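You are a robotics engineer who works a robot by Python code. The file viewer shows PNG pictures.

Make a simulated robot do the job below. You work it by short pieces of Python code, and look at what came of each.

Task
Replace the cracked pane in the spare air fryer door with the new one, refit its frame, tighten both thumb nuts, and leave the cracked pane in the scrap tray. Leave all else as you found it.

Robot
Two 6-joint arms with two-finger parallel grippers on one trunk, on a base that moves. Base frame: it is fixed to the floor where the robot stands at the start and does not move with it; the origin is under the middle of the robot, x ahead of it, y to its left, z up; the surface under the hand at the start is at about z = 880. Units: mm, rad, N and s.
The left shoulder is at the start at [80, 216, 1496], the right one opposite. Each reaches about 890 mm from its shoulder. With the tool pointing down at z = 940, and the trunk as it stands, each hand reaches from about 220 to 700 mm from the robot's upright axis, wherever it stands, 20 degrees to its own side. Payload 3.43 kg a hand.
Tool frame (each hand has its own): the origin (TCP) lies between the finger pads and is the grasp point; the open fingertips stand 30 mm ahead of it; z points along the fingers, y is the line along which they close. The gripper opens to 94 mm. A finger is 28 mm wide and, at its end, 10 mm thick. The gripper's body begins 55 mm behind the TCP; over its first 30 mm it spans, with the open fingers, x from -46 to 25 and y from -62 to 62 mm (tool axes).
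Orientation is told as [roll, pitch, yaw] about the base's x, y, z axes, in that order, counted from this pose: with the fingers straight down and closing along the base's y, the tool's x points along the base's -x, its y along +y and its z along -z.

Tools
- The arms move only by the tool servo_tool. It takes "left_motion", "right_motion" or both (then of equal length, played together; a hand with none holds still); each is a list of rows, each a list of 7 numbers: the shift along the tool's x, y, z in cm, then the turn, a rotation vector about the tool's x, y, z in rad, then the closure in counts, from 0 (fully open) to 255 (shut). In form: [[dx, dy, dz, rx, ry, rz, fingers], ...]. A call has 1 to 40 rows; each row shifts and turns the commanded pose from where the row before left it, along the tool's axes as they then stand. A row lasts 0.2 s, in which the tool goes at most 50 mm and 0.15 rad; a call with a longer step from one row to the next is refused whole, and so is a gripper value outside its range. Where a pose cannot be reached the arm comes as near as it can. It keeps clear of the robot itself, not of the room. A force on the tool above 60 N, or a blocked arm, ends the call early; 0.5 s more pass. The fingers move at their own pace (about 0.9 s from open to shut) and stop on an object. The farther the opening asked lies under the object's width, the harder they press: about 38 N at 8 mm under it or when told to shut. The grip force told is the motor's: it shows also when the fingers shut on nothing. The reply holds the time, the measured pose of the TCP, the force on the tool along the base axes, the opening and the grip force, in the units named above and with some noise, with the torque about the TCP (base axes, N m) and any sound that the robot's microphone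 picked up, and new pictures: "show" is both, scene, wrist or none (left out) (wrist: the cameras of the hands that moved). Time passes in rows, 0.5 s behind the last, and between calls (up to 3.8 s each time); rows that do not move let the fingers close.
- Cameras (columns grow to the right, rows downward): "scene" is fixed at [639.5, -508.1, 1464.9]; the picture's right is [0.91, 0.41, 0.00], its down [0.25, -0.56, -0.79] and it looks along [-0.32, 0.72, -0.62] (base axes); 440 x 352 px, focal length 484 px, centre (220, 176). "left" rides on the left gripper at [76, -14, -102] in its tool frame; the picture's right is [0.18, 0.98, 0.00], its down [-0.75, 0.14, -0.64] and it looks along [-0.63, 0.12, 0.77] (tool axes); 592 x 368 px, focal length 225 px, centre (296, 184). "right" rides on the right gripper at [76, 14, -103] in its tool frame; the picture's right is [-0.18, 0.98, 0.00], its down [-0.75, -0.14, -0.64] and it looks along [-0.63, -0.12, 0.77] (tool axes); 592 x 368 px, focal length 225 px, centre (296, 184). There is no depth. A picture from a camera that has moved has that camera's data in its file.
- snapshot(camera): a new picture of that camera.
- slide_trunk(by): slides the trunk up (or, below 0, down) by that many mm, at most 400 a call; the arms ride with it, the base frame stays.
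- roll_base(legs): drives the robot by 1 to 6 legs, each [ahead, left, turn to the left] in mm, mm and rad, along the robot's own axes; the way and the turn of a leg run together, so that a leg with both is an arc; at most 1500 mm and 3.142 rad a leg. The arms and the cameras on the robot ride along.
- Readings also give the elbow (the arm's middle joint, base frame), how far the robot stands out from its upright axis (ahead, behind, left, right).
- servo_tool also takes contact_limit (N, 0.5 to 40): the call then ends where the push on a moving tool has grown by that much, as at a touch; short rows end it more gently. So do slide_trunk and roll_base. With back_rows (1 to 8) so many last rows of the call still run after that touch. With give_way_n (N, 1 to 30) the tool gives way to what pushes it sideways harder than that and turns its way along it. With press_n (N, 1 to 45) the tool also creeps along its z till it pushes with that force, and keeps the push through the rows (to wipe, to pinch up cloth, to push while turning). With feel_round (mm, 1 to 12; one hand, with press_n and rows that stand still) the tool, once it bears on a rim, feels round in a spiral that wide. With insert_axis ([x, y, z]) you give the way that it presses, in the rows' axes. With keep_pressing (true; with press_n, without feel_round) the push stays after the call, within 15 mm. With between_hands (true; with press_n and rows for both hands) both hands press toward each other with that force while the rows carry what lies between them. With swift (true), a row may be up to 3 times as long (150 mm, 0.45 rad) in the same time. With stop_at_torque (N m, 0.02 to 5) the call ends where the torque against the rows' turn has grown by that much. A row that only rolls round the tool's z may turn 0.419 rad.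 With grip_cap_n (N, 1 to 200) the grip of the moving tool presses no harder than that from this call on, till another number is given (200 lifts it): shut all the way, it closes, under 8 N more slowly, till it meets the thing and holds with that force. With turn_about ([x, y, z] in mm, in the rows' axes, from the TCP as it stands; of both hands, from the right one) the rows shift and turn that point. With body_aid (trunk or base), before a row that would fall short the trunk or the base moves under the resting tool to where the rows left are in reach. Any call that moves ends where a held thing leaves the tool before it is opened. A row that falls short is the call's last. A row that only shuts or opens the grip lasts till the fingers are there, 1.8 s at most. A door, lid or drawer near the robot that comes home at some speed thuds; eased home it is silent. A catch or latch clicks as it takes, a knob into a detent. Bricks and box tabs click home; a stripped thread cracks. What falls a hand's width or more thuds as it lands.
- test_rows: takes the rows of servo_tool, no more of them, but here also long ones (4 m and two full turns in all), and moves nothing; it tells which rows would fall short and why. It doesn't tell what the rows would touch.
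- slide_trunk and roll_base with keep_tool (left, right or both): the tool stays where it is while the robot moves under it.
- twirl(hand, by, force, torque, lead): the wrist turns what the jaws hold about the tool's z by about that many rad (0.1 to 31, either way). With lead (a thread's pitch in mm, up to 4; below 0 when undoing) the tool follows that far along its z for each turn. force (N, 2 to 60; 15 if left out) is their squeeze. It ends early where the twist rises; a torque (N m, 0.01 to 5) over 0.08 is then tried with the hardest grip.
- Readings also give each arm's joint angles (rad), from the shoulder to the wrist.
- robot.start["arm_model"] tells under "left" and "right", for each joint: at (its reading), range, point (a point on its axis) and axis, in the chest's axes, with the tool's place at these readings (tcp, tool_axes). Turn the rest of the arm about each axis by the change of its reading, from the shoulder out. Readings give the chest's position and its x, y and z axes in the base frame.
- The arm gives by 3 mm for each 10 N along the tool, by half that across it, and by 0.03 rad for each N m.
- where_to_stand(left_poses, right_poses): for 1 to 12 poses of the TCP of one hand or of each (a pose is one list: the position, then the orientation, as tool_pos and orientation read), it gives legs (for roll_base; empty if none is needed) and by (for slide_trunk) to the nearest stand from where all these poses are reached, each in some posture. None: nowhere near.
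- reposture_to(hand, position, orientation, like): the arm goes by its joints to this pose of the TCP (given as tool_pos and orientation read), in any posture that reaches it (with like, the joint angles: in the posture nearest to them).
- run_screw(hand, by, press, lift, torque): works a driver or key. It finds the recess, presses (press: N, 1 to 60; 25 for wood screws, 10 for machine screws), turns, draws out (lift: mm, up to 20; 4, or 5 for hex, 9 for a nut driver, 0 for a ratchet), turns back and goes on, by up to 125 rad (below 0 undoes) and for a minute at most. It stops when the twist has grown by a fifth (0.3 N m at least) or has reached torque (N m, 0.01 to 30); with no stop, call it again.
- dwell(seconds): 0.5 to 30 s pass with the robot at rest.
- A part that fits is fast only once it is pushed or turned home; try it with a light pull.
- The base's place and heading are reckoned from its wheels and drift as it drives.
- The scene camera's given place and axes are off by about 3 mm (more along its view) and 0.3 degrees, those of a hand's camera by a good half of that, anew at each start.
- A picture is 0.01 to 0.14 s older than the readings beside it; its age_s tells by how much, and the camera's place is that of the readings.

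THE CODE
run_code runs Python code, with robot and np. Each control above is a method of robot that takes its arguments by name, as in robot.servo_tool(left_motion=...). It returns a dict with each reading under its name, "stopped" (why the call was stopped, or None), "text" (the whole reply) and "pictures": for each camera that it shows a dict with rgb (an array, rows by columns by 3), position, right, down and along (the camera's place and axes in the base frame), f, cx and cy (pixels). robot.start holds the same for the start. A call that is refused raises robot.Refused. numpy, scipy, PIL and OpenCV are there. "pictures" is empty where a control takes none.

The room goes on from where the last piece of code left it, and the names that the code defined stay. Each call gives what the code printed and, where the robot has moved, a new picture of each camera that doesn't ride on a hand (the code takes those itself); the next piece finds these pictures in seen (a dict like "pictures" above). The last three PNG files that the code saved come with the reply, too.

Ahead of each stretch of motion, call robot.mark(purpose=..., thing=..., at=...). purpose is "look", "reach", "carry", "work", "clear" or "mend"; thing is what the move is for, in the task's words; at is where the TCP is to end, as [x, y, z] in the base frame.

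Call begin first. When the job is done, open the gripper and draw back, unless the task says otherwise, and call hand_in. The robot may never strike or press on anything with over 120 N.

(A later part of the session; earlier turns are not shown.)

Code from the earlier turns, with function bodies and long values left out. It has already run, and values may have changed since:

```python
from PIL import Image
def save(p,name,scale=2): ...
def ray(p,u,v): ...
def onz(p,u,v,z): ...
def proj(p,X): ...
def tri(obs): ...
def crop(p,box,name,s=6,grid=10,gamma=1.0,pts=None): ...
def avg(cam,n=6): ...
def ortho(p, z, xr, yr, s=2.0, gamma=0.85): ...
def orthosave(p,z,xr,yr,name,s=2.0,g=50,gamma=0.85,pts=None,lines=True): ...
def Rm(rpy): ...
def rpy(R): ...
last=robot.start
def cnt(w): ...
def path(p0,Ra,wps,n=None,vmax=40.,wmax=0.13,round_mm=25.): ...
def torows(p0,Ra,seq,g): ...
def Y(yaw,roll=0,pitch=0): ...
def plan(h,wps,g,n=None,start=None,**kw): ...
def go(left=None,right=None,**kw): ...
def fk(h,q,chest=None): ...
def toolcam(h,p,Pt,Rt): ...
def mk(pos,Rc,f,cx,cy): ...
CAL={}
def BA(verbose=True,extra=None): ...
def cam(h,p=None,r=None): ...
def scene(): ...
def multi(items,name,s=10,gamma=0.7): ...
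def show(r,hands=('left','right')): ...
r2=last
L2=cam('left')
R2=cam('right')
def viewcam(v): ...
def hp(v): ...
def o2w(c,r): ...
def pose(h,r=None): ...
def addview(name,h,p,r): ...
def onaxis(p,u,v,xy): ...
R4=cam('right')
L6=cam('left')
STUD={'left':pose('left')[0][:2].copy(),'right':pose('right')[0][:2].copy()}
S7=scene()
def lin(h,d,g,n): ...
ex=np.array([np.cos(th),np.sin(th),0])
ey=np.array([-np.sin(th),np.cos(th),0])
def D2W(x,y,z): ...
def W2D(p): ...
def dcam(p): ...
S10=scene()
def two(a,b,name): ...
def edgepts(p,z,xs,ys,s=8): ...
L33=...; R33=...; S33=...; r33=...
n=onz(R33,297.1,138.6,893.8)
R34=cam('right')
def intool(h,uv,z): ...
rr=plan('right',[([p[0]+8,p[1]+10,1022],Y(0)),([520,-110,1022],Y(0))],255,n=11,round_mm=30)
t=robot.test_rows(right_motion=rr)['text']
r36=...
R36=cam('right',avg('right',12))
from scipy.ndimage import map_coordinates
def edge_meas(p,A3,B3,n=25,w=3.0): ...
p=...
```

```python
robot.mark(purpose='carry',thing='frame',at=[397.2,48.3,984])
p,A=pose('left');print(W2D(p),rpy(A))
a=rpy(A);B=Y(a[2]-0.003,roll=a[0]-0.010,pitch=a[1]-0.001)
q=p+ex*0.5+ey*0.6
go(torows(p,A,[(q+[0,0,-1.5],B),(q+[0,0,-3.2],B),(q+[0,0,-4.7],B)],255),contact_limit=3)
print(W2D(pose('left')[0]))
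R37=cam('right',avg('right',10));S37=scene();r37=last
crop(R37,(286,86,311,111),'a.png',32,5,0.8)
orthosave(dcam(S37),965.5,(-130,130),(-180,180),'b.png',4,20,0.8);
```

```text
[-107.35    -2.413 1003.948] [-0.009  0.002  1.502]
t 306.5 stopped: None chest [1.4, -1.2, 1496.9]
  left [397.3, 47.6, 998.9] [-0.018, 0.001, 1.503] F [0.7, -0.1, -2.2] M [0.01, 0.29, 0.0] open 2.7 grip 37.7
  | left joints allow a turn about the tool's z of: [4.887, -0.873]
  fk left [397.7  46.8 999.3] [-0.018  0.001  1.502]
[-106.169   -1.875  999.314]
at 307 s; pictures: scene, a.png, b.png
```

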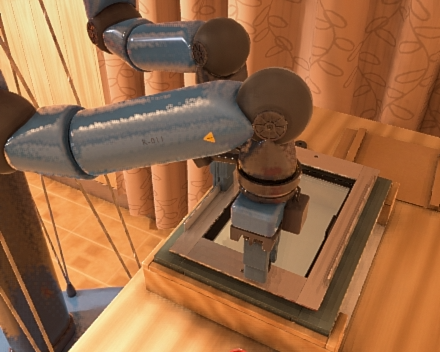

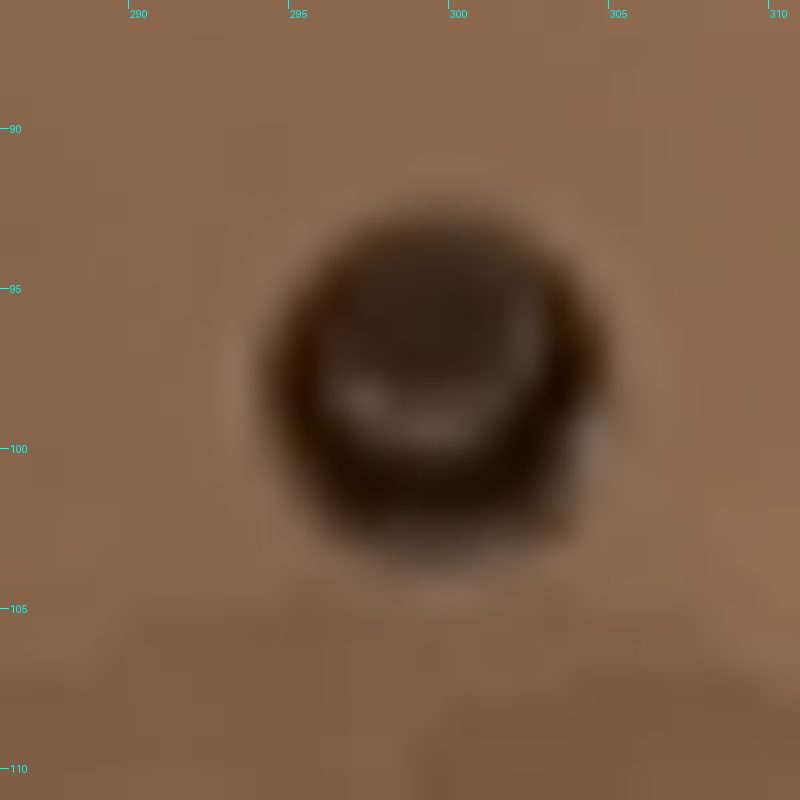

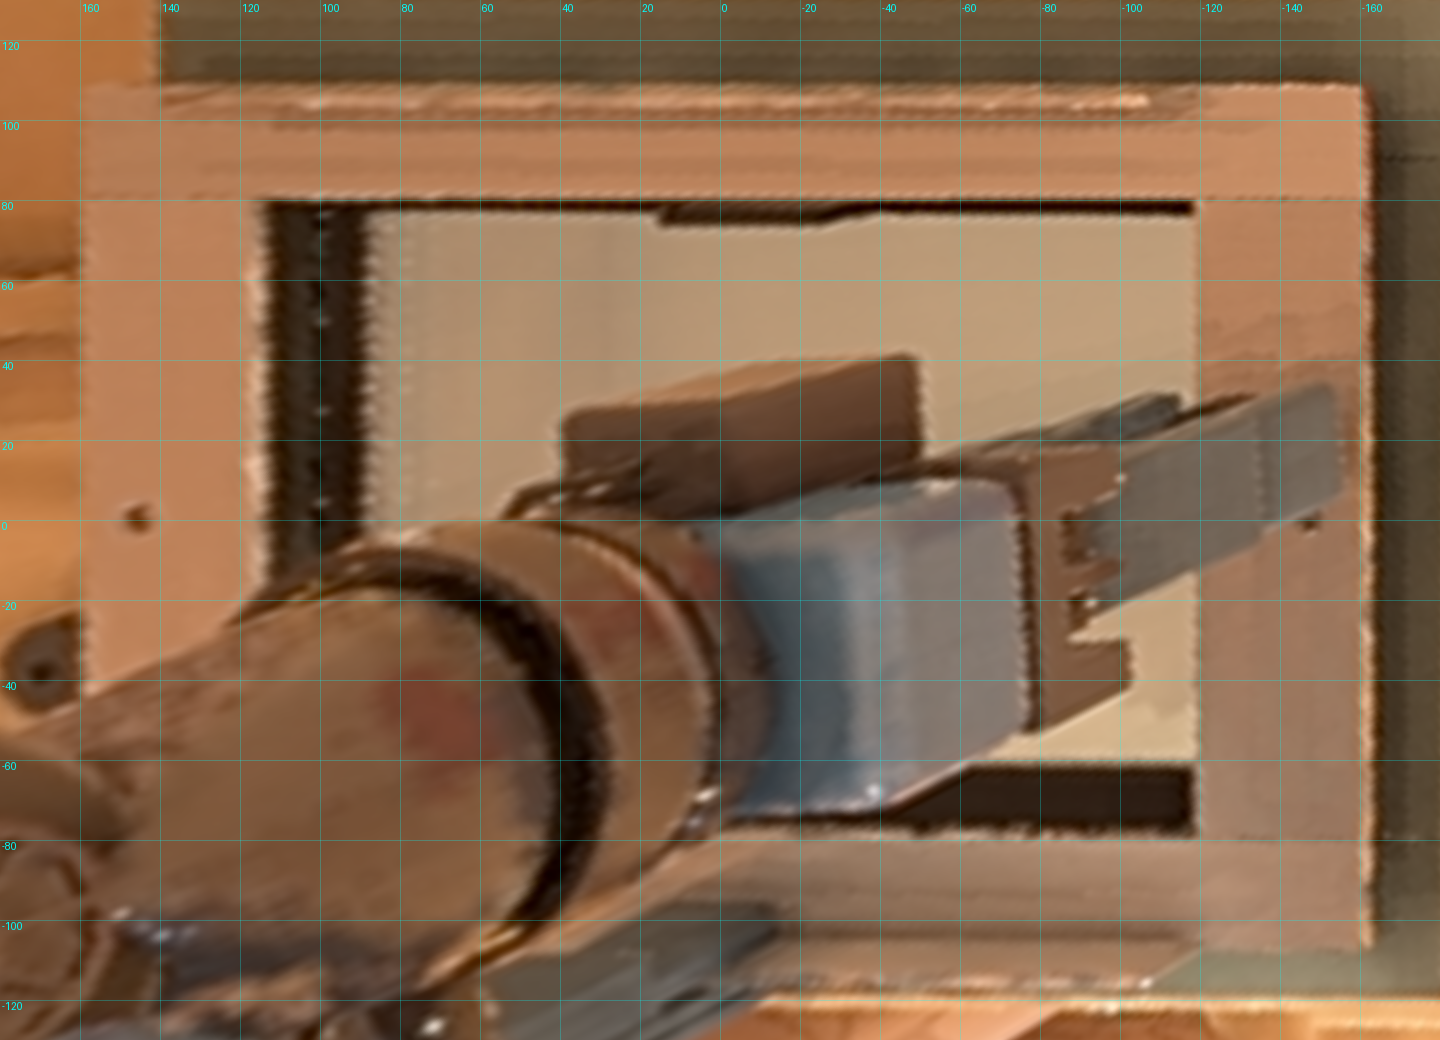

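```python
go(lin('left',[0,0,-17.5],255,8),contact_limit=4)
print(W2D(pose('left')[0]))
R38=cam('right',avg('right',10));S38=scene();r38=last
crop(R38,(280,75,315,110),'a.png',22,5,0.8)
orthosave(dcam(S38),950.5,(-130,130),(-180,180),'b.png',4,20,0.8);
```

```text
t 308.9 stopped: stopped in row 8 (left hand): the force on the tool changed by as much as was asked; the commanded pose now lies on the row's line, as far along as the tool got chest [1.2, -1.2, 1496.8]
  left [396.5, 46.1, 983.5] [-0.018, 0.001, 1.501] F [1.0, 0.3, -2.2] M [-0.01, 0.34, -0.01] open 2.7 grip 38.1
  | left joints allow a turn about the tool's z of: [4.887, -0.873]
  | stopped in row 8 (left hand): the force on the tool changed by as much as was asked; the commanded pose now lies on the row's line, as far along as the tool got
  fk left [397.4  46.2 984.4] [-0.018  0.002  1.501]
[-106.423   -2.555  984.361]
at 309 s; pictures: scene, a.png, b.png
```

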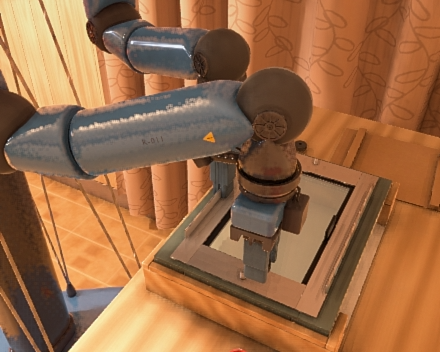

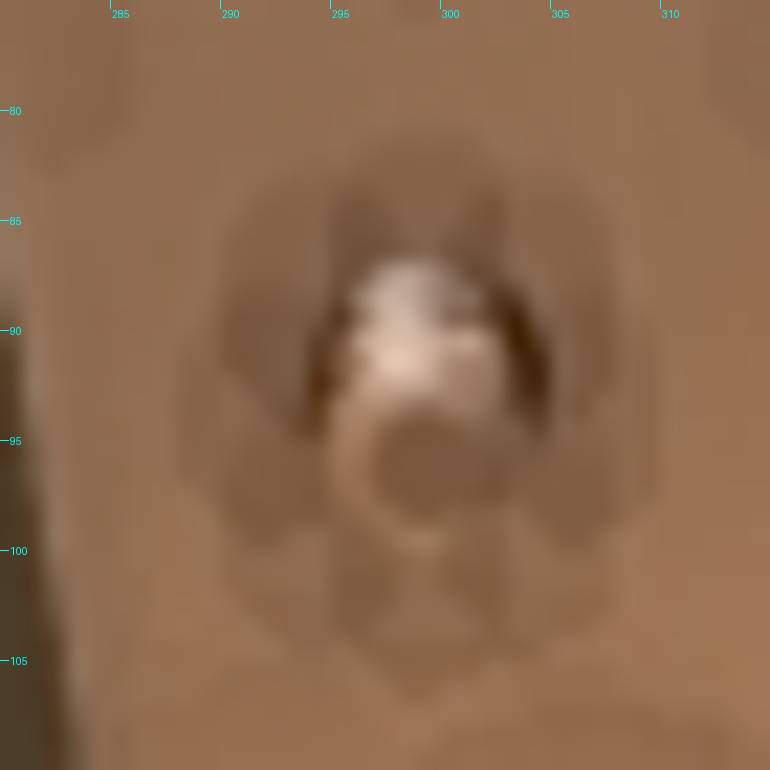

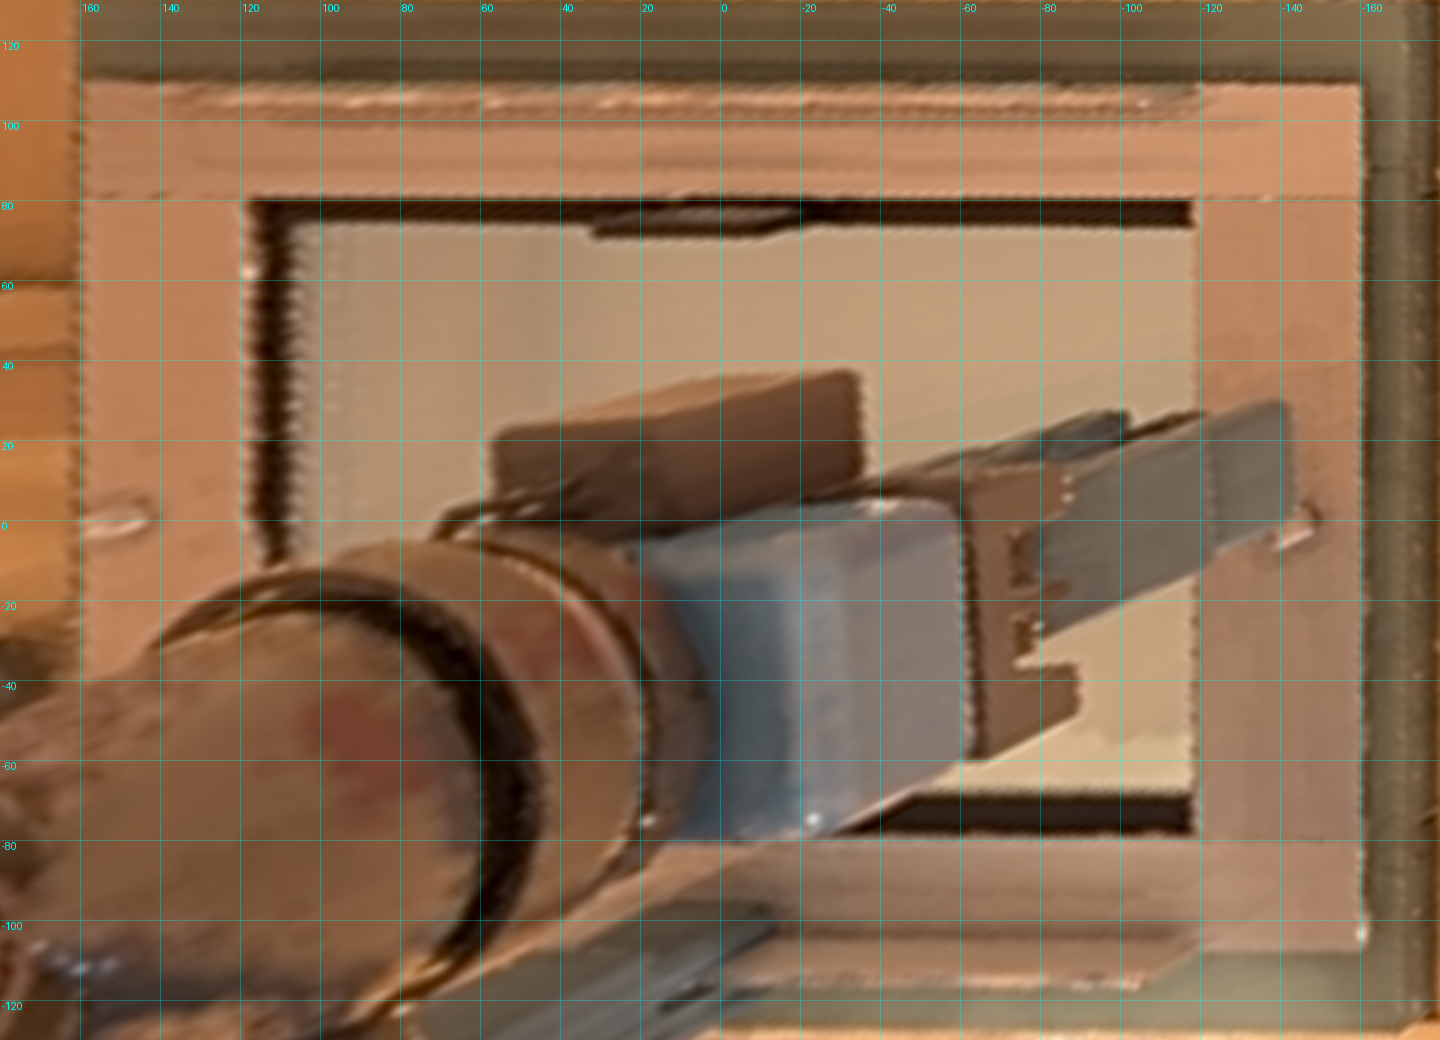

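```python
stR=onz(R37,299.3,96.3,961.5); off=intool('right',(298.4,154.2),20.0); print(stR,STUD['right'],off)
robot.mark(purpose='clear',thing='frame',at=[397,48,1016])
go([[0]*6+[cnt(17)]])
p,A=pose('left')
rl=plan('left',[([p[0],p[1]+2,1016],Y(1.5)),([448,300,1016],Y(0.25)),([452.6,319.9,942],Y(0))],cnt(44),n=17,round_mm=14)
for i in range(3): rl[i][6]=cnt(17)
tR=stR-Y(0)@np.array([off[0],off[1],0]); tR[2]=999; print(tR)
rr=[[0]*6+[255]]*8+plan('right',[([tR[0]+3,tR[1],1008],Y(0)),(tR,Y(0))],255,n=9,round_mm=5)
t=robot.test_rows(left_motion=rl,right_motion=rr)['text'];print(t,np.abs(np.array(rl)).max(0))
robot.mark(purpose='reach',thing='left thumb nut',at=[452.6,319.9,913.5])
if t.startswith('every'):
    go(rl,rr)
    L39=cam('left');R39=cam('right');r39=last;S39=scene()
    multi([(L39,(260,100,340,180)),(R39,(260,100,340,180))],'a.png',9,0.6)
    crop(S39,(215,240,275,300),'b.png',12,10,0.6)
```

```text
[ 496.076 -105.39   961.5  ] [ 493.597 -104.319] [ 0.575 -0.152 20.   ]
t 309.6 stopped: None chest [0.9, -1.3, 1496.9]
  left [396.6, 45.8, 983.2] [-0.025, -0.002, 1.499] F [-0.6, -0.7, 0.3] M [0.03, 0.02, -0.02] open 16.6 grip 0.0
  | left joints allow a turn about the tool's z of: [4.887, -0.873]
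  fk left [397.5  45.8 984.1] [-0.025 -0.002  1.5  ]
[ 496.651 -105.237  999.   ]
every row is in reach [  2.192   1.776   3.161   0.014   0.001   0.108 208.883]
t 313.4 stopped: None chest [0.9, -1.0, 1496.9]
  left [453.7, 321.8, 941.0] [-0.002, 0.004, -0.001] F [-0.1, -0.2, -0.2] M [0.02, -0.01, 0.02] open 43.9 grip 0.0
  right [497.7, -104.1, 997.8] [0.0, 0.0, 0.002] F [0.3, -0.1, 1.4] M [-0.01, -0.01, -0.01] open 26.4 grip 38.1
  | left joints allow a turn about the tool's z of: [2.618, -3.142]
  | right joints allow a turn about the tool's z of: [2.618, -3.142]
  fk left [453.2 321.3 941.7] [-0.002  0.004 -0.001]
  fk right [ 497.7 -104.9  999.1] [-0.    -0.     0.002]
at 313 s; pictures: scene, a.png, b.png
```

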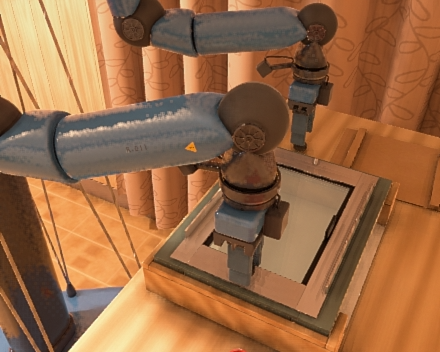

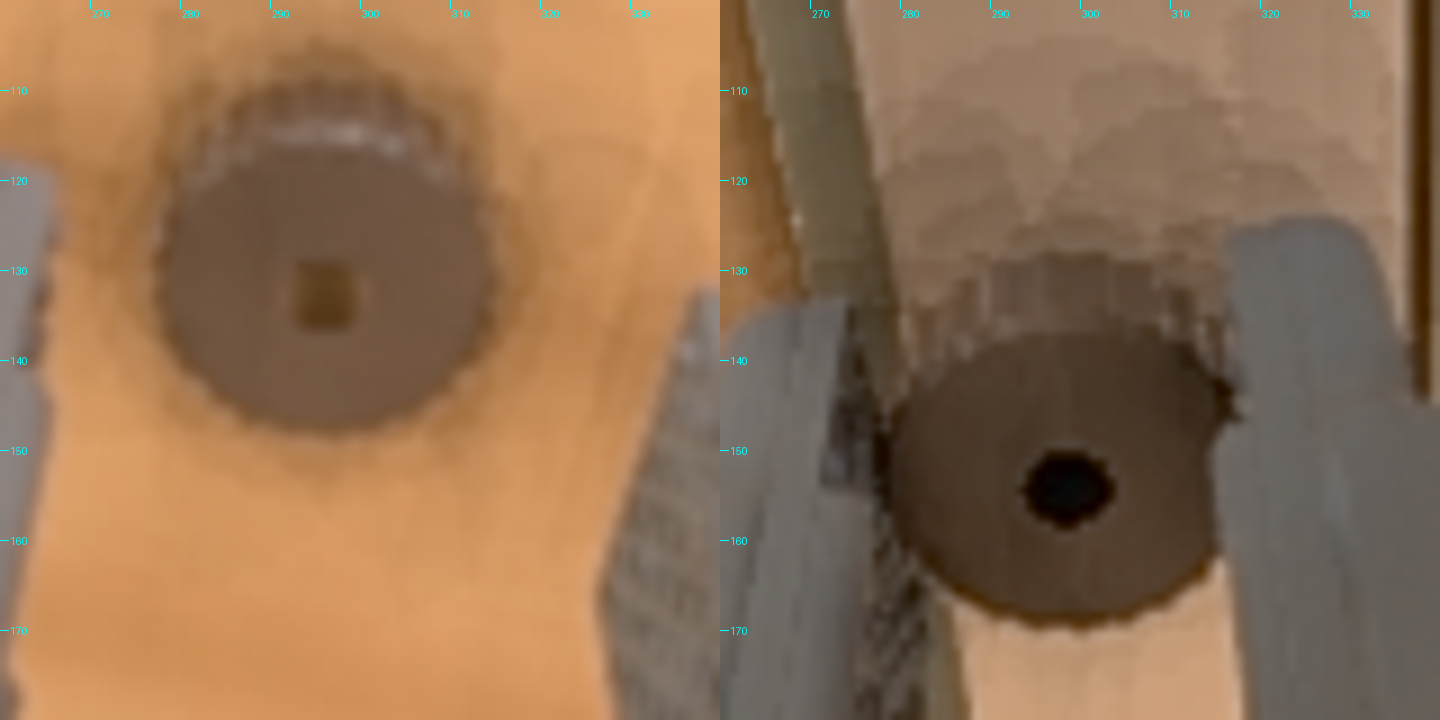

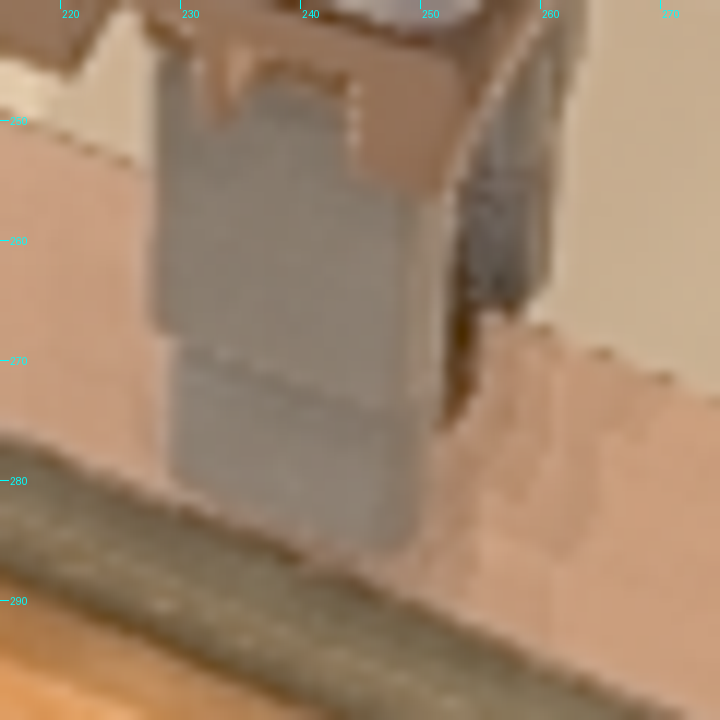

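```python
R39=cam('right',avg('right',10))
save(R39,'c.png')
def three(ims,name):
    im=Image.new('RGB',(sum(i.width for i in ims),max(i.height for i in ims)));x=0
    for a in ims: im.paste(a,(x,0));x+=a.width
    im.save(name)
three([orthosave(dcam(p),950.5,(-85,125),(-185,-95),None,6,10,0.7) for p in (cam('right',R2,r2),R38,R39)],'a.png')
three([orthosave(dcam(p),947.5,(50,125),(-40,50),None,6,10,0.5) for p in (cam('right',R2,r2),R38,R39)],'b.png')
```

```text
at 313 s; pictures: c.png, a.png, b.png
```

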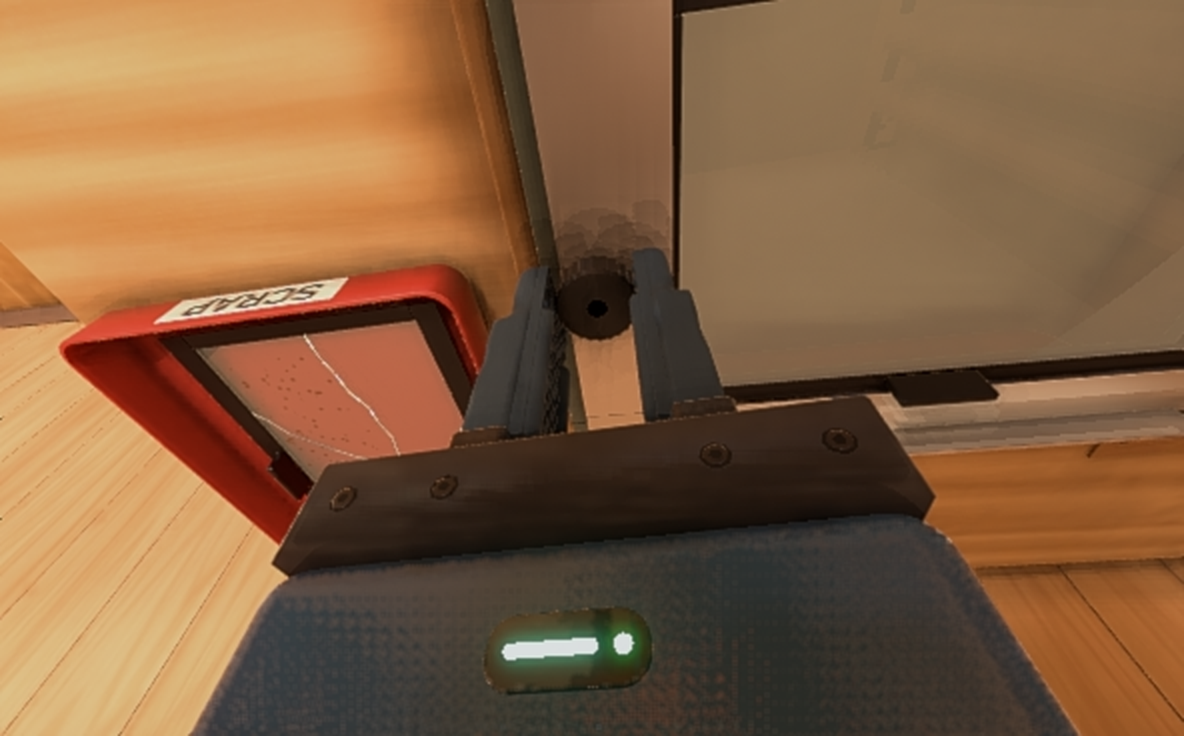

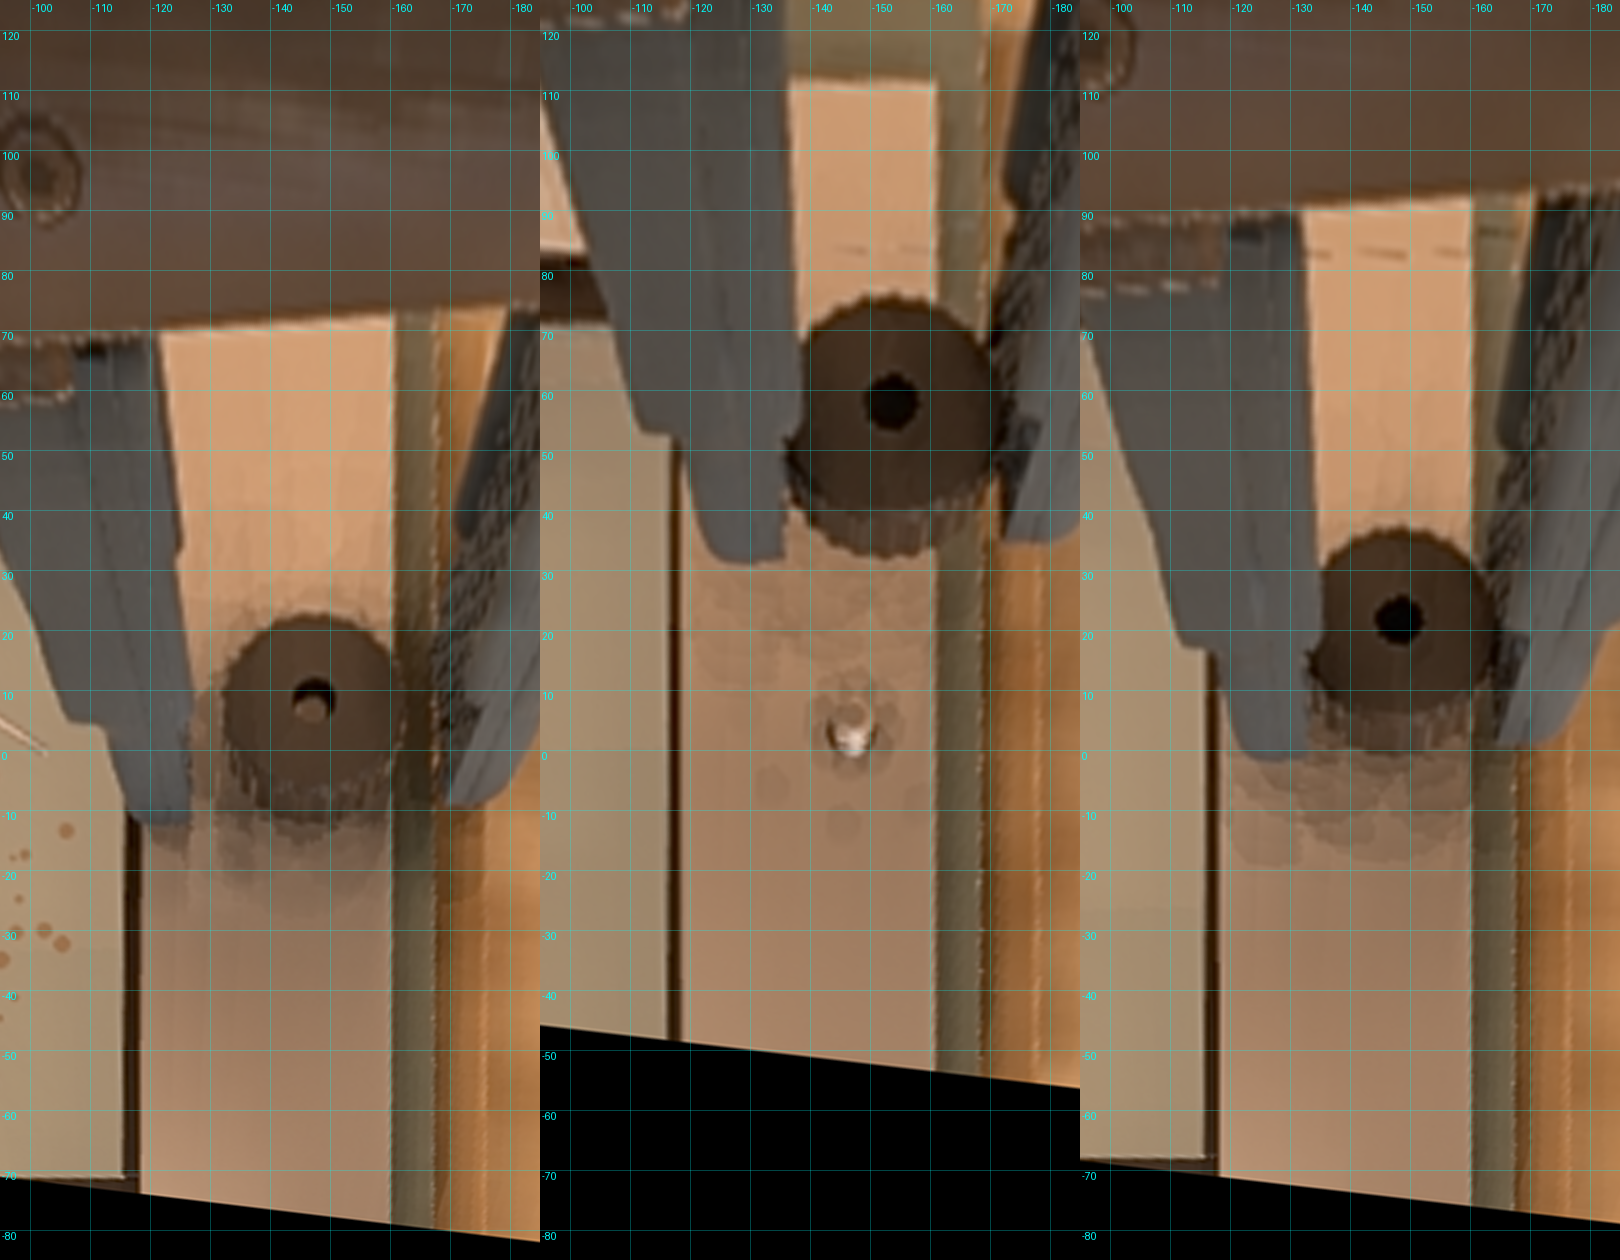

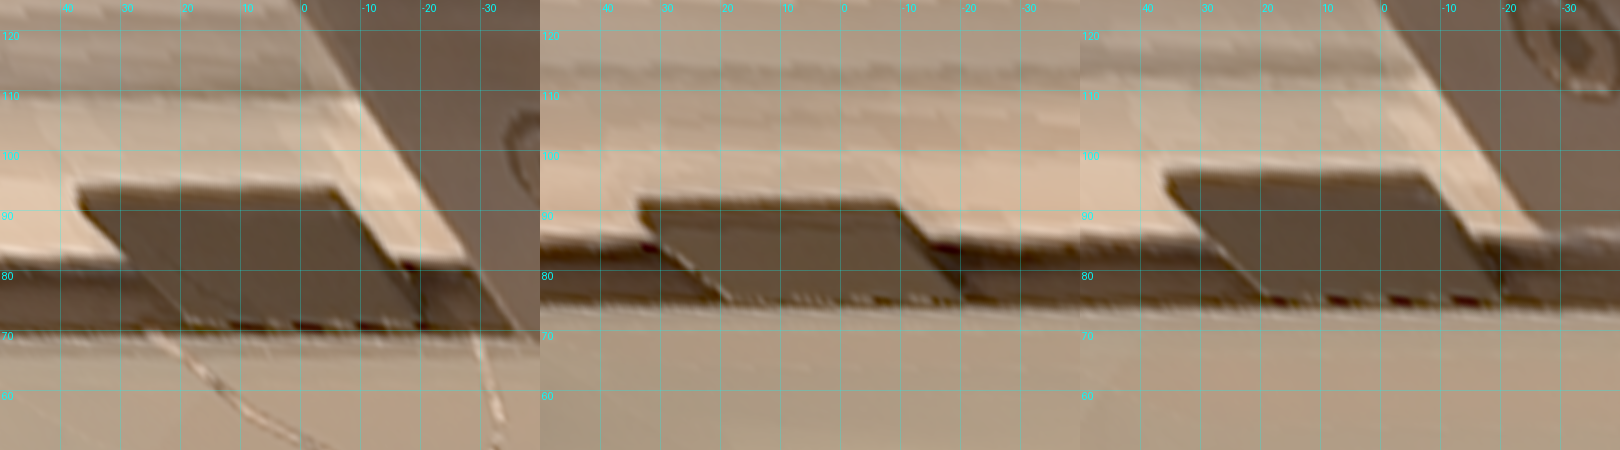

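```python
n=onz(L39,296.1,133.0,893.8);print(n)
go(plan('left',[([n[0],n[1],913.5],Y(0))],cnt(40),n=4),lin('right',ex*-1.5+ey*0.2+[0,0,-1.5],255,2))
L40=cam('left');R40=cam('right',avg('right',10));r40=last
multi([(L2,(265,115,335,185)),(L6,(265,115,335,185)),(L40,(265,115,335,185))],'a.png',8,0.6)
three([orthosave(dcam(p),950.5,(-85,125),(-185,-95),None,6,10,0.7) for p in (R38,R40)],'b.png')
print(W2D(pose('right')[0]+pose('right')[1]@off))
```

```text
[454.525 319.943 893.8  ]
t 314.6 stopped: None chest [0.8, -1.1, 1496.9]
  left [453.5, 321.2, 913.0] [0.003, -0.005, -0.001] F [0.1, -0.1, 0.0] M [-0.02, -0.03, -0.02] open 39.8 grip 0.1
  right [495.3, -104.3, 996.9] [-0.002, 0.002, 0.002] F [-0.2, 0.4, -0.8] M [-0.01, 0.01, -0.02] open 26.4 grip 37.7
  | left joints allow a turn about the tool's z of: [2.618, -3.142]
  | right joints allow a turn about the tool's z of: [2.618, -3.142]
  fk left [454.1 320.2 914. ] [ 0.003 -0.005 -0.001]
  fk right [ 495.2 -105.   997.6] [-0.002  0.003  0.002]
[   0.922 -146.85   977.619]
at 315 s; pictures: scene, a.png, b.png
```

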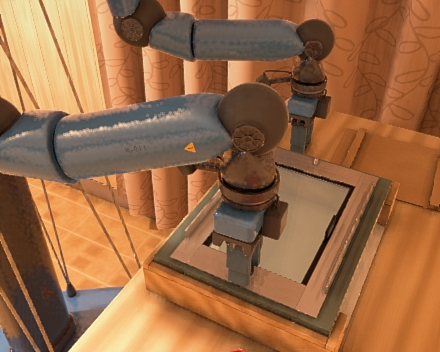

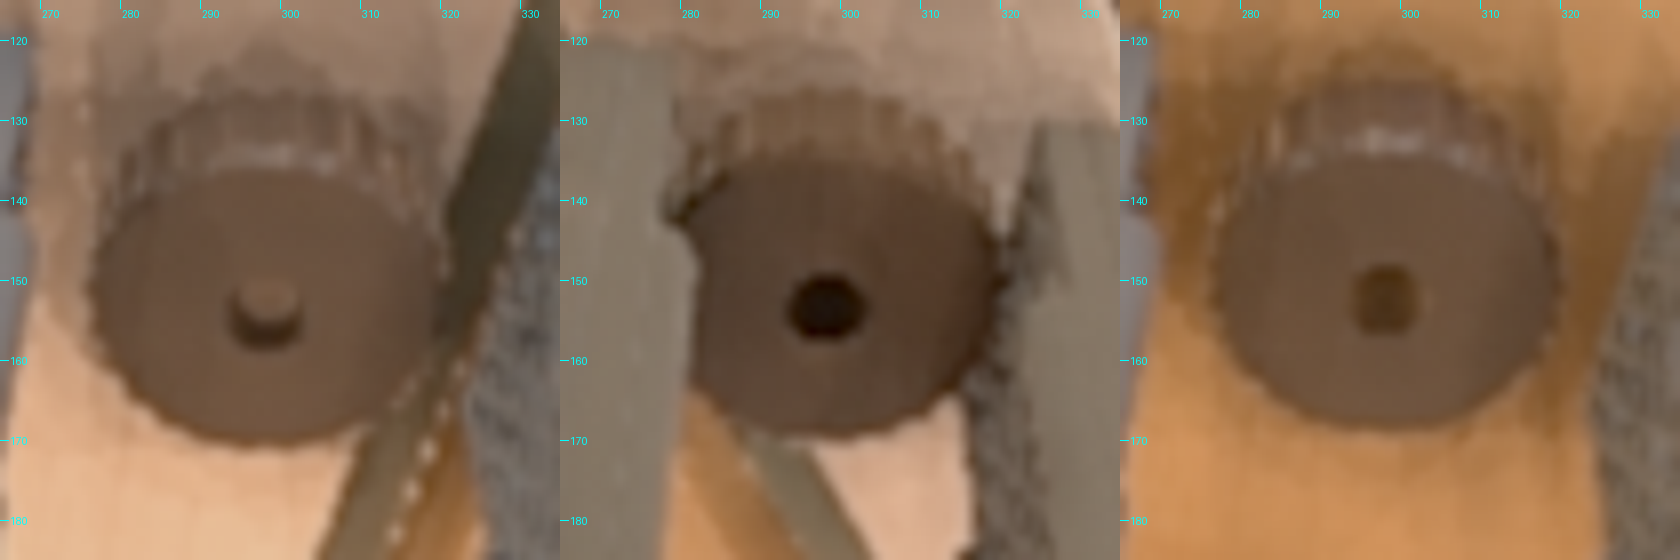

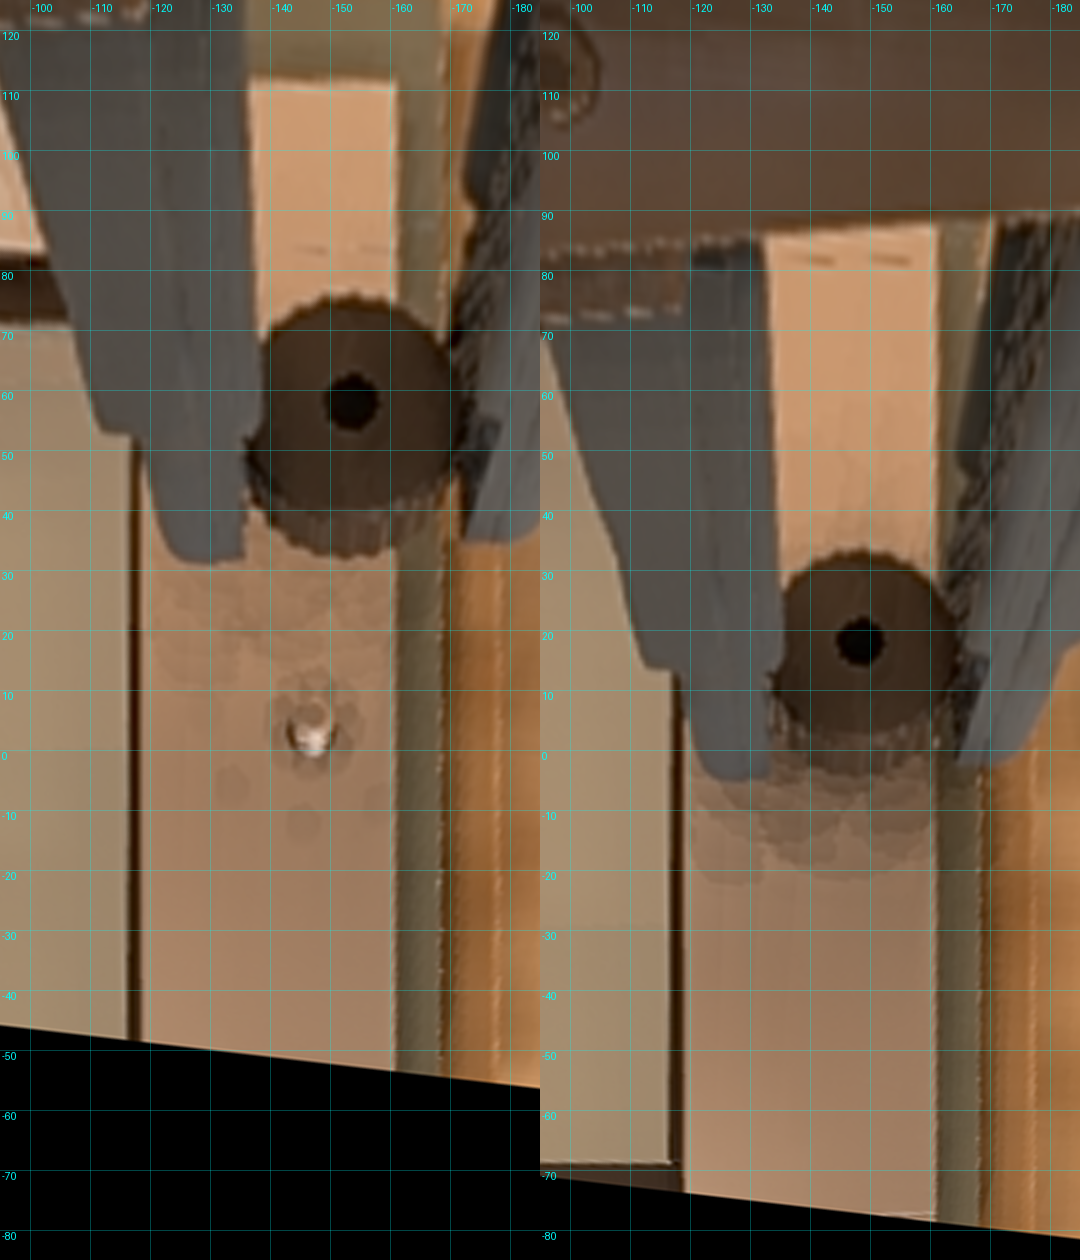

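```python
print(intool('left',(298.1,152.3),20.0))
go([[0]*6+[255]])
robot.mark(purpose='carry',thing='right thumb nut',at=[495.2,-105,992])
go(right=lin('right',[0,0,-10],255,7),contact_limit=4)
R41=cam('right');r41=last
crop(R41,(265,115,335,185),'a.png',8,10,0.6)
```

```text
[-0.055 -0.191 20.   ]
t 315.6 stopped: None chest [0.8, -1.1, 1496.9]
  left [453.0, 319.8, 913.0] [0.003, -0.005, -0.001] F [-0.8, -1.3, -0.1] M [0.07, 0.04, -0.03] open 26.6 grip 38.0
  | left joints allow a turn about the tool's z of: [2.618, -3.142]
  fk left [453.2 319.4 913.7] [ 0.003 -0.004 -0.001]
t 317.4 stopped: stopped in row 6 (right hand): the force on the tool changed by as much as was asked; the commanded pose now lies on the row's line, as far along as the tool got chest [1.1, -1.2, 1496.8]
  right [494.4, -104.7, 991.2] [0.0, 0.002, 0.002] F [0.0, -0.4, -1.6] M [0.01, -0.01, 0.01] open 26.4 grip 37.4
  | right joints allow a turn about the tool's z of: [2.618, -3.142]
  | stopped in row 6 (right hand): the force on the tool changed by as much as was asked; the commanded pose now lies on the row's line, as far along as the tool got
  fk right [ 495.1 -105.2  991.9] [-0.     0.001  0.002]
at 317 s; pictures: scene, a.png
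```

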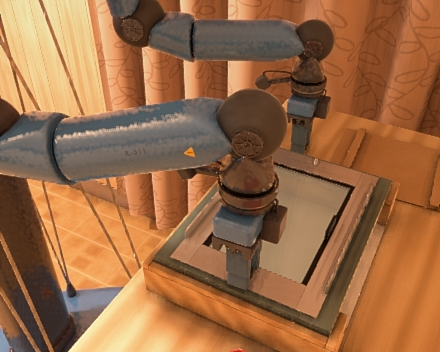

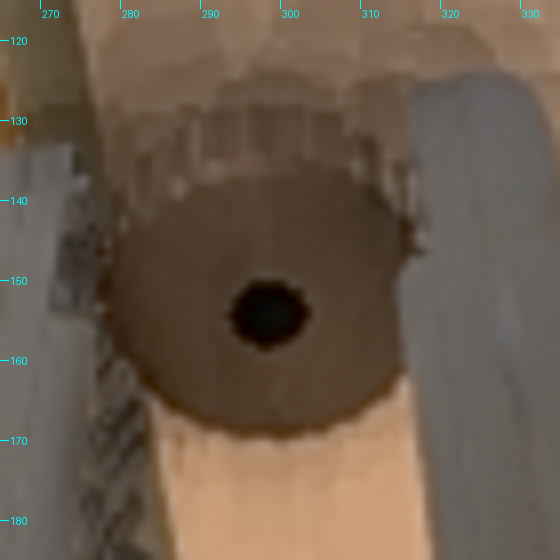

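```python
robot.mark(purpose='work',thing='right thumb nut',at=[495.1,-105.2,984])
go(right=[[0]*6+[255]]*2+[[0,0,0,0,0,0.3,255]]*8,press_n=4,stop_at_torque=0.2)
R42=cam('right');r42=last
crop(R42,(265,115,335,185),'a.png',8,10,0.6)
```

```text
t 319.9 stopped: None chest [-1.0, -0.0, 1495.5]
  right [492.4, -105.9, 990.0] [-0.001, -0.003, -2.397] F [-5.0, -1.8, 2.7] M [-0.03, 0.01, 0.05] open 26.4 grip 38.2
  | right joints allow a turn about the tool's z of: [0.349, -5.585]
  fk right [ 492.6 -105.3  990.2] [-0.001 -0.002 -2.398]
at 320 s; pictures: scene, a.png
```

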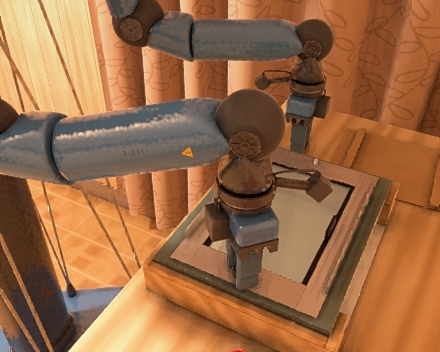

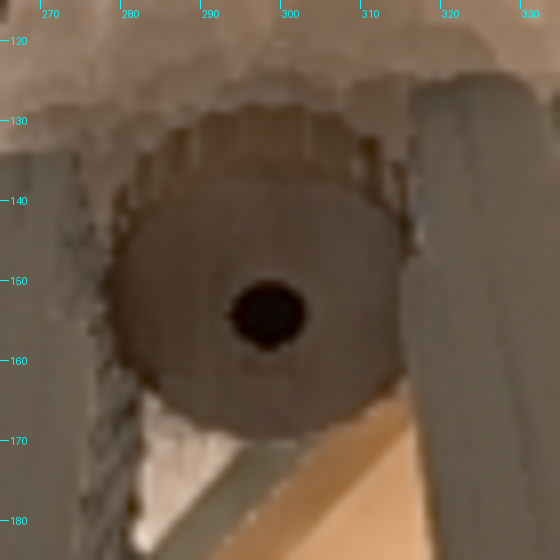

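```python
go(right=lin('right',[-0.6,-0.15,0],255,1))
r=show(robot.twirl(hand='right',by=31,force=15,lead=1.5),['right'])
R43=cam('right');r43=last
multi([(R2,(265,115,335,185)),(R43,(265,115,335,185))],'a.png',8,0.6)
```

```text
t 320.3 stopped: None chest [-0.8, -0.0, 1495.4]
  right [492.3, -105.9, 990.0] [0.001, -0.003, -2.397] F [-2.3, -1.6, 2.2] M [-0.07, 0.0, 0.02] open 26.4 grip 38.0
  | right joints allow a turn about the tool's z of: [0.349, -5.585]
  fk right [ 492.2 -105.6  989.7] [ 0.001 -0.004 -2.398]
t 388.4 stopped: None chest [-0.1, 0.6, 1495.9]
  right [493.6, -104.3, 985.0] [-0.003, -0.013, -2.404] F [-0.5, -0.7, -0.1] M [0.02, -0.01, 0.0] open 42.1 grip 0.1
  | fingers rolled: 18.85
  | strokes: 7
  fk right [ 493.4 -104.   985.2] [-0.004 -0.013 -2.404]
at 388 s; pictures: scene, a.png
```

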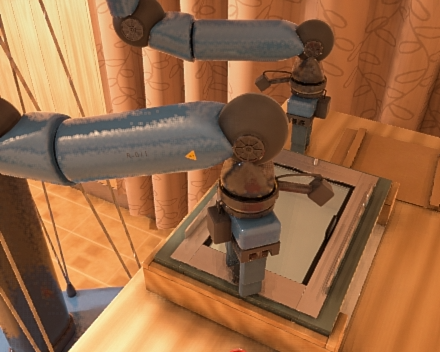

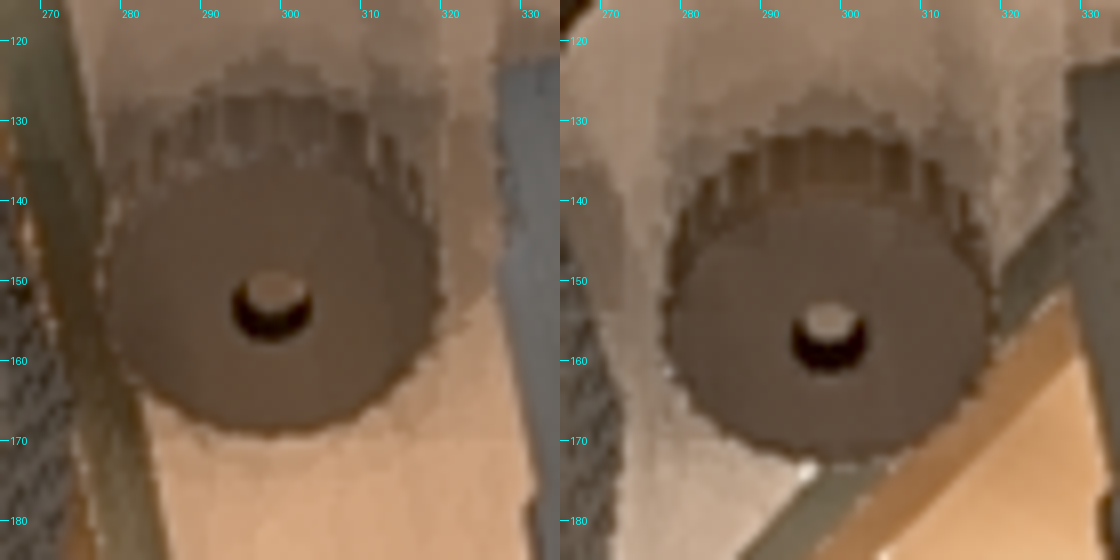

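```python
r=show(robot.twirl(hand='right',by=12,force=15,lead=1.5),['right'])
R44=cam('right');r44=last
multi([(R2,(265,115,335,185)),(R44,(265,115,335,185))],'a.png',8,0.6)
```

```text
t 437.8 stopped: it turns too hard, or the strokes slip, at about 0.33 N m chest [-0.1, 0.5, 1495.9]
  right [494.1, -104.4, 985.1] [0.014, -0.004, 1.389] F [-0.3, 0.1, 0.5] M [0.01, 0.0, -0.01] open 42.1 grip 0.0
  | fingers rolled: 4.573
  | strokes: 6
  | stopped: it turns too hard, or the strokes slip, at about 0.33 N m
  fk right [ 494.  -104.3  984.9] [ 0.014 -0.004  1.39 ]
at 438 s; pictures: scene, a.png
```

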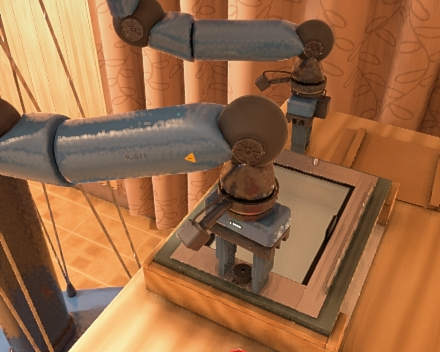

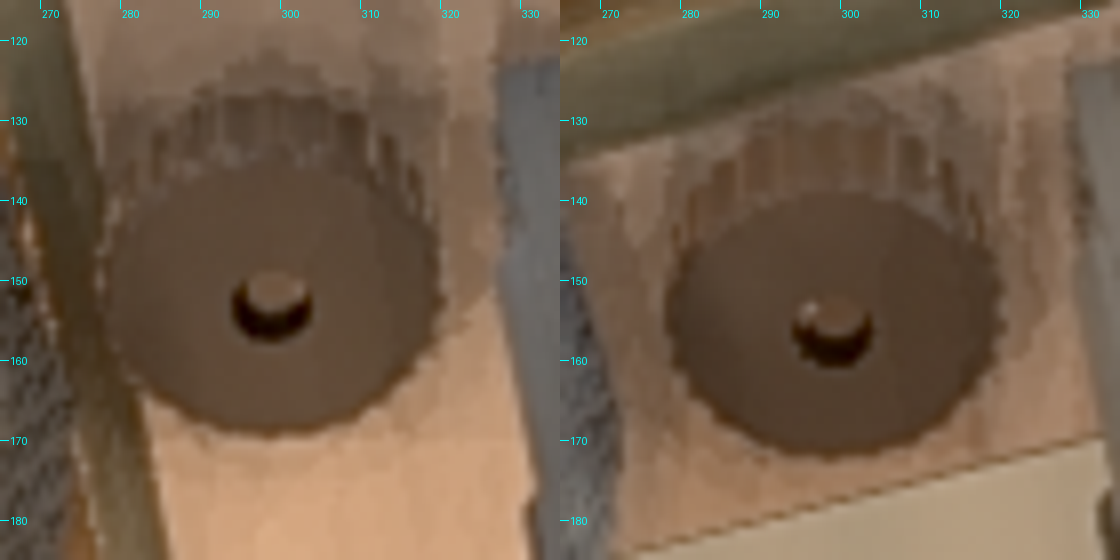

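```python
p,A=pose('left')
robot.mark(purpose='carry',thing='left thumb nut',at=[514,187,992])
rl=plan('left',[([p[0]+4,p[1]-8,1022],Y(0)),([523,187,1022],Y(0))],255,n=11,round_mm=30)
t=robot.test_rows(left_motion=rl)['text'];print(t)
if t.startswith('every'):
    go(rl)
    L45=cam('left',avg('left',10));r45=last
    crop(L45,(270,85,330,175),'a.png',12,5,0.8,pts=[[*STUD['left'],961.5]])
    save(L45,'b.png')
```

```text
every row is in reach
t 440.5 stopped: None chest [-0.2, 0.6, 1495.9]
  left [523.6, 186.6, 1023.2] [0.0, 0.002, -0.002] F [0.1, -0.4, -0.5] M [0.01, 0.0, 0.01] open 26.6 grip 37.5
  | left joints allow a turn about the tool's z of: [2.967, -2.793]
  fk left [ 523.2  186.7 1023.3] [ 0.     0.001 -0.001]
at 440 s; pictures: scene, a.png, b.png
```

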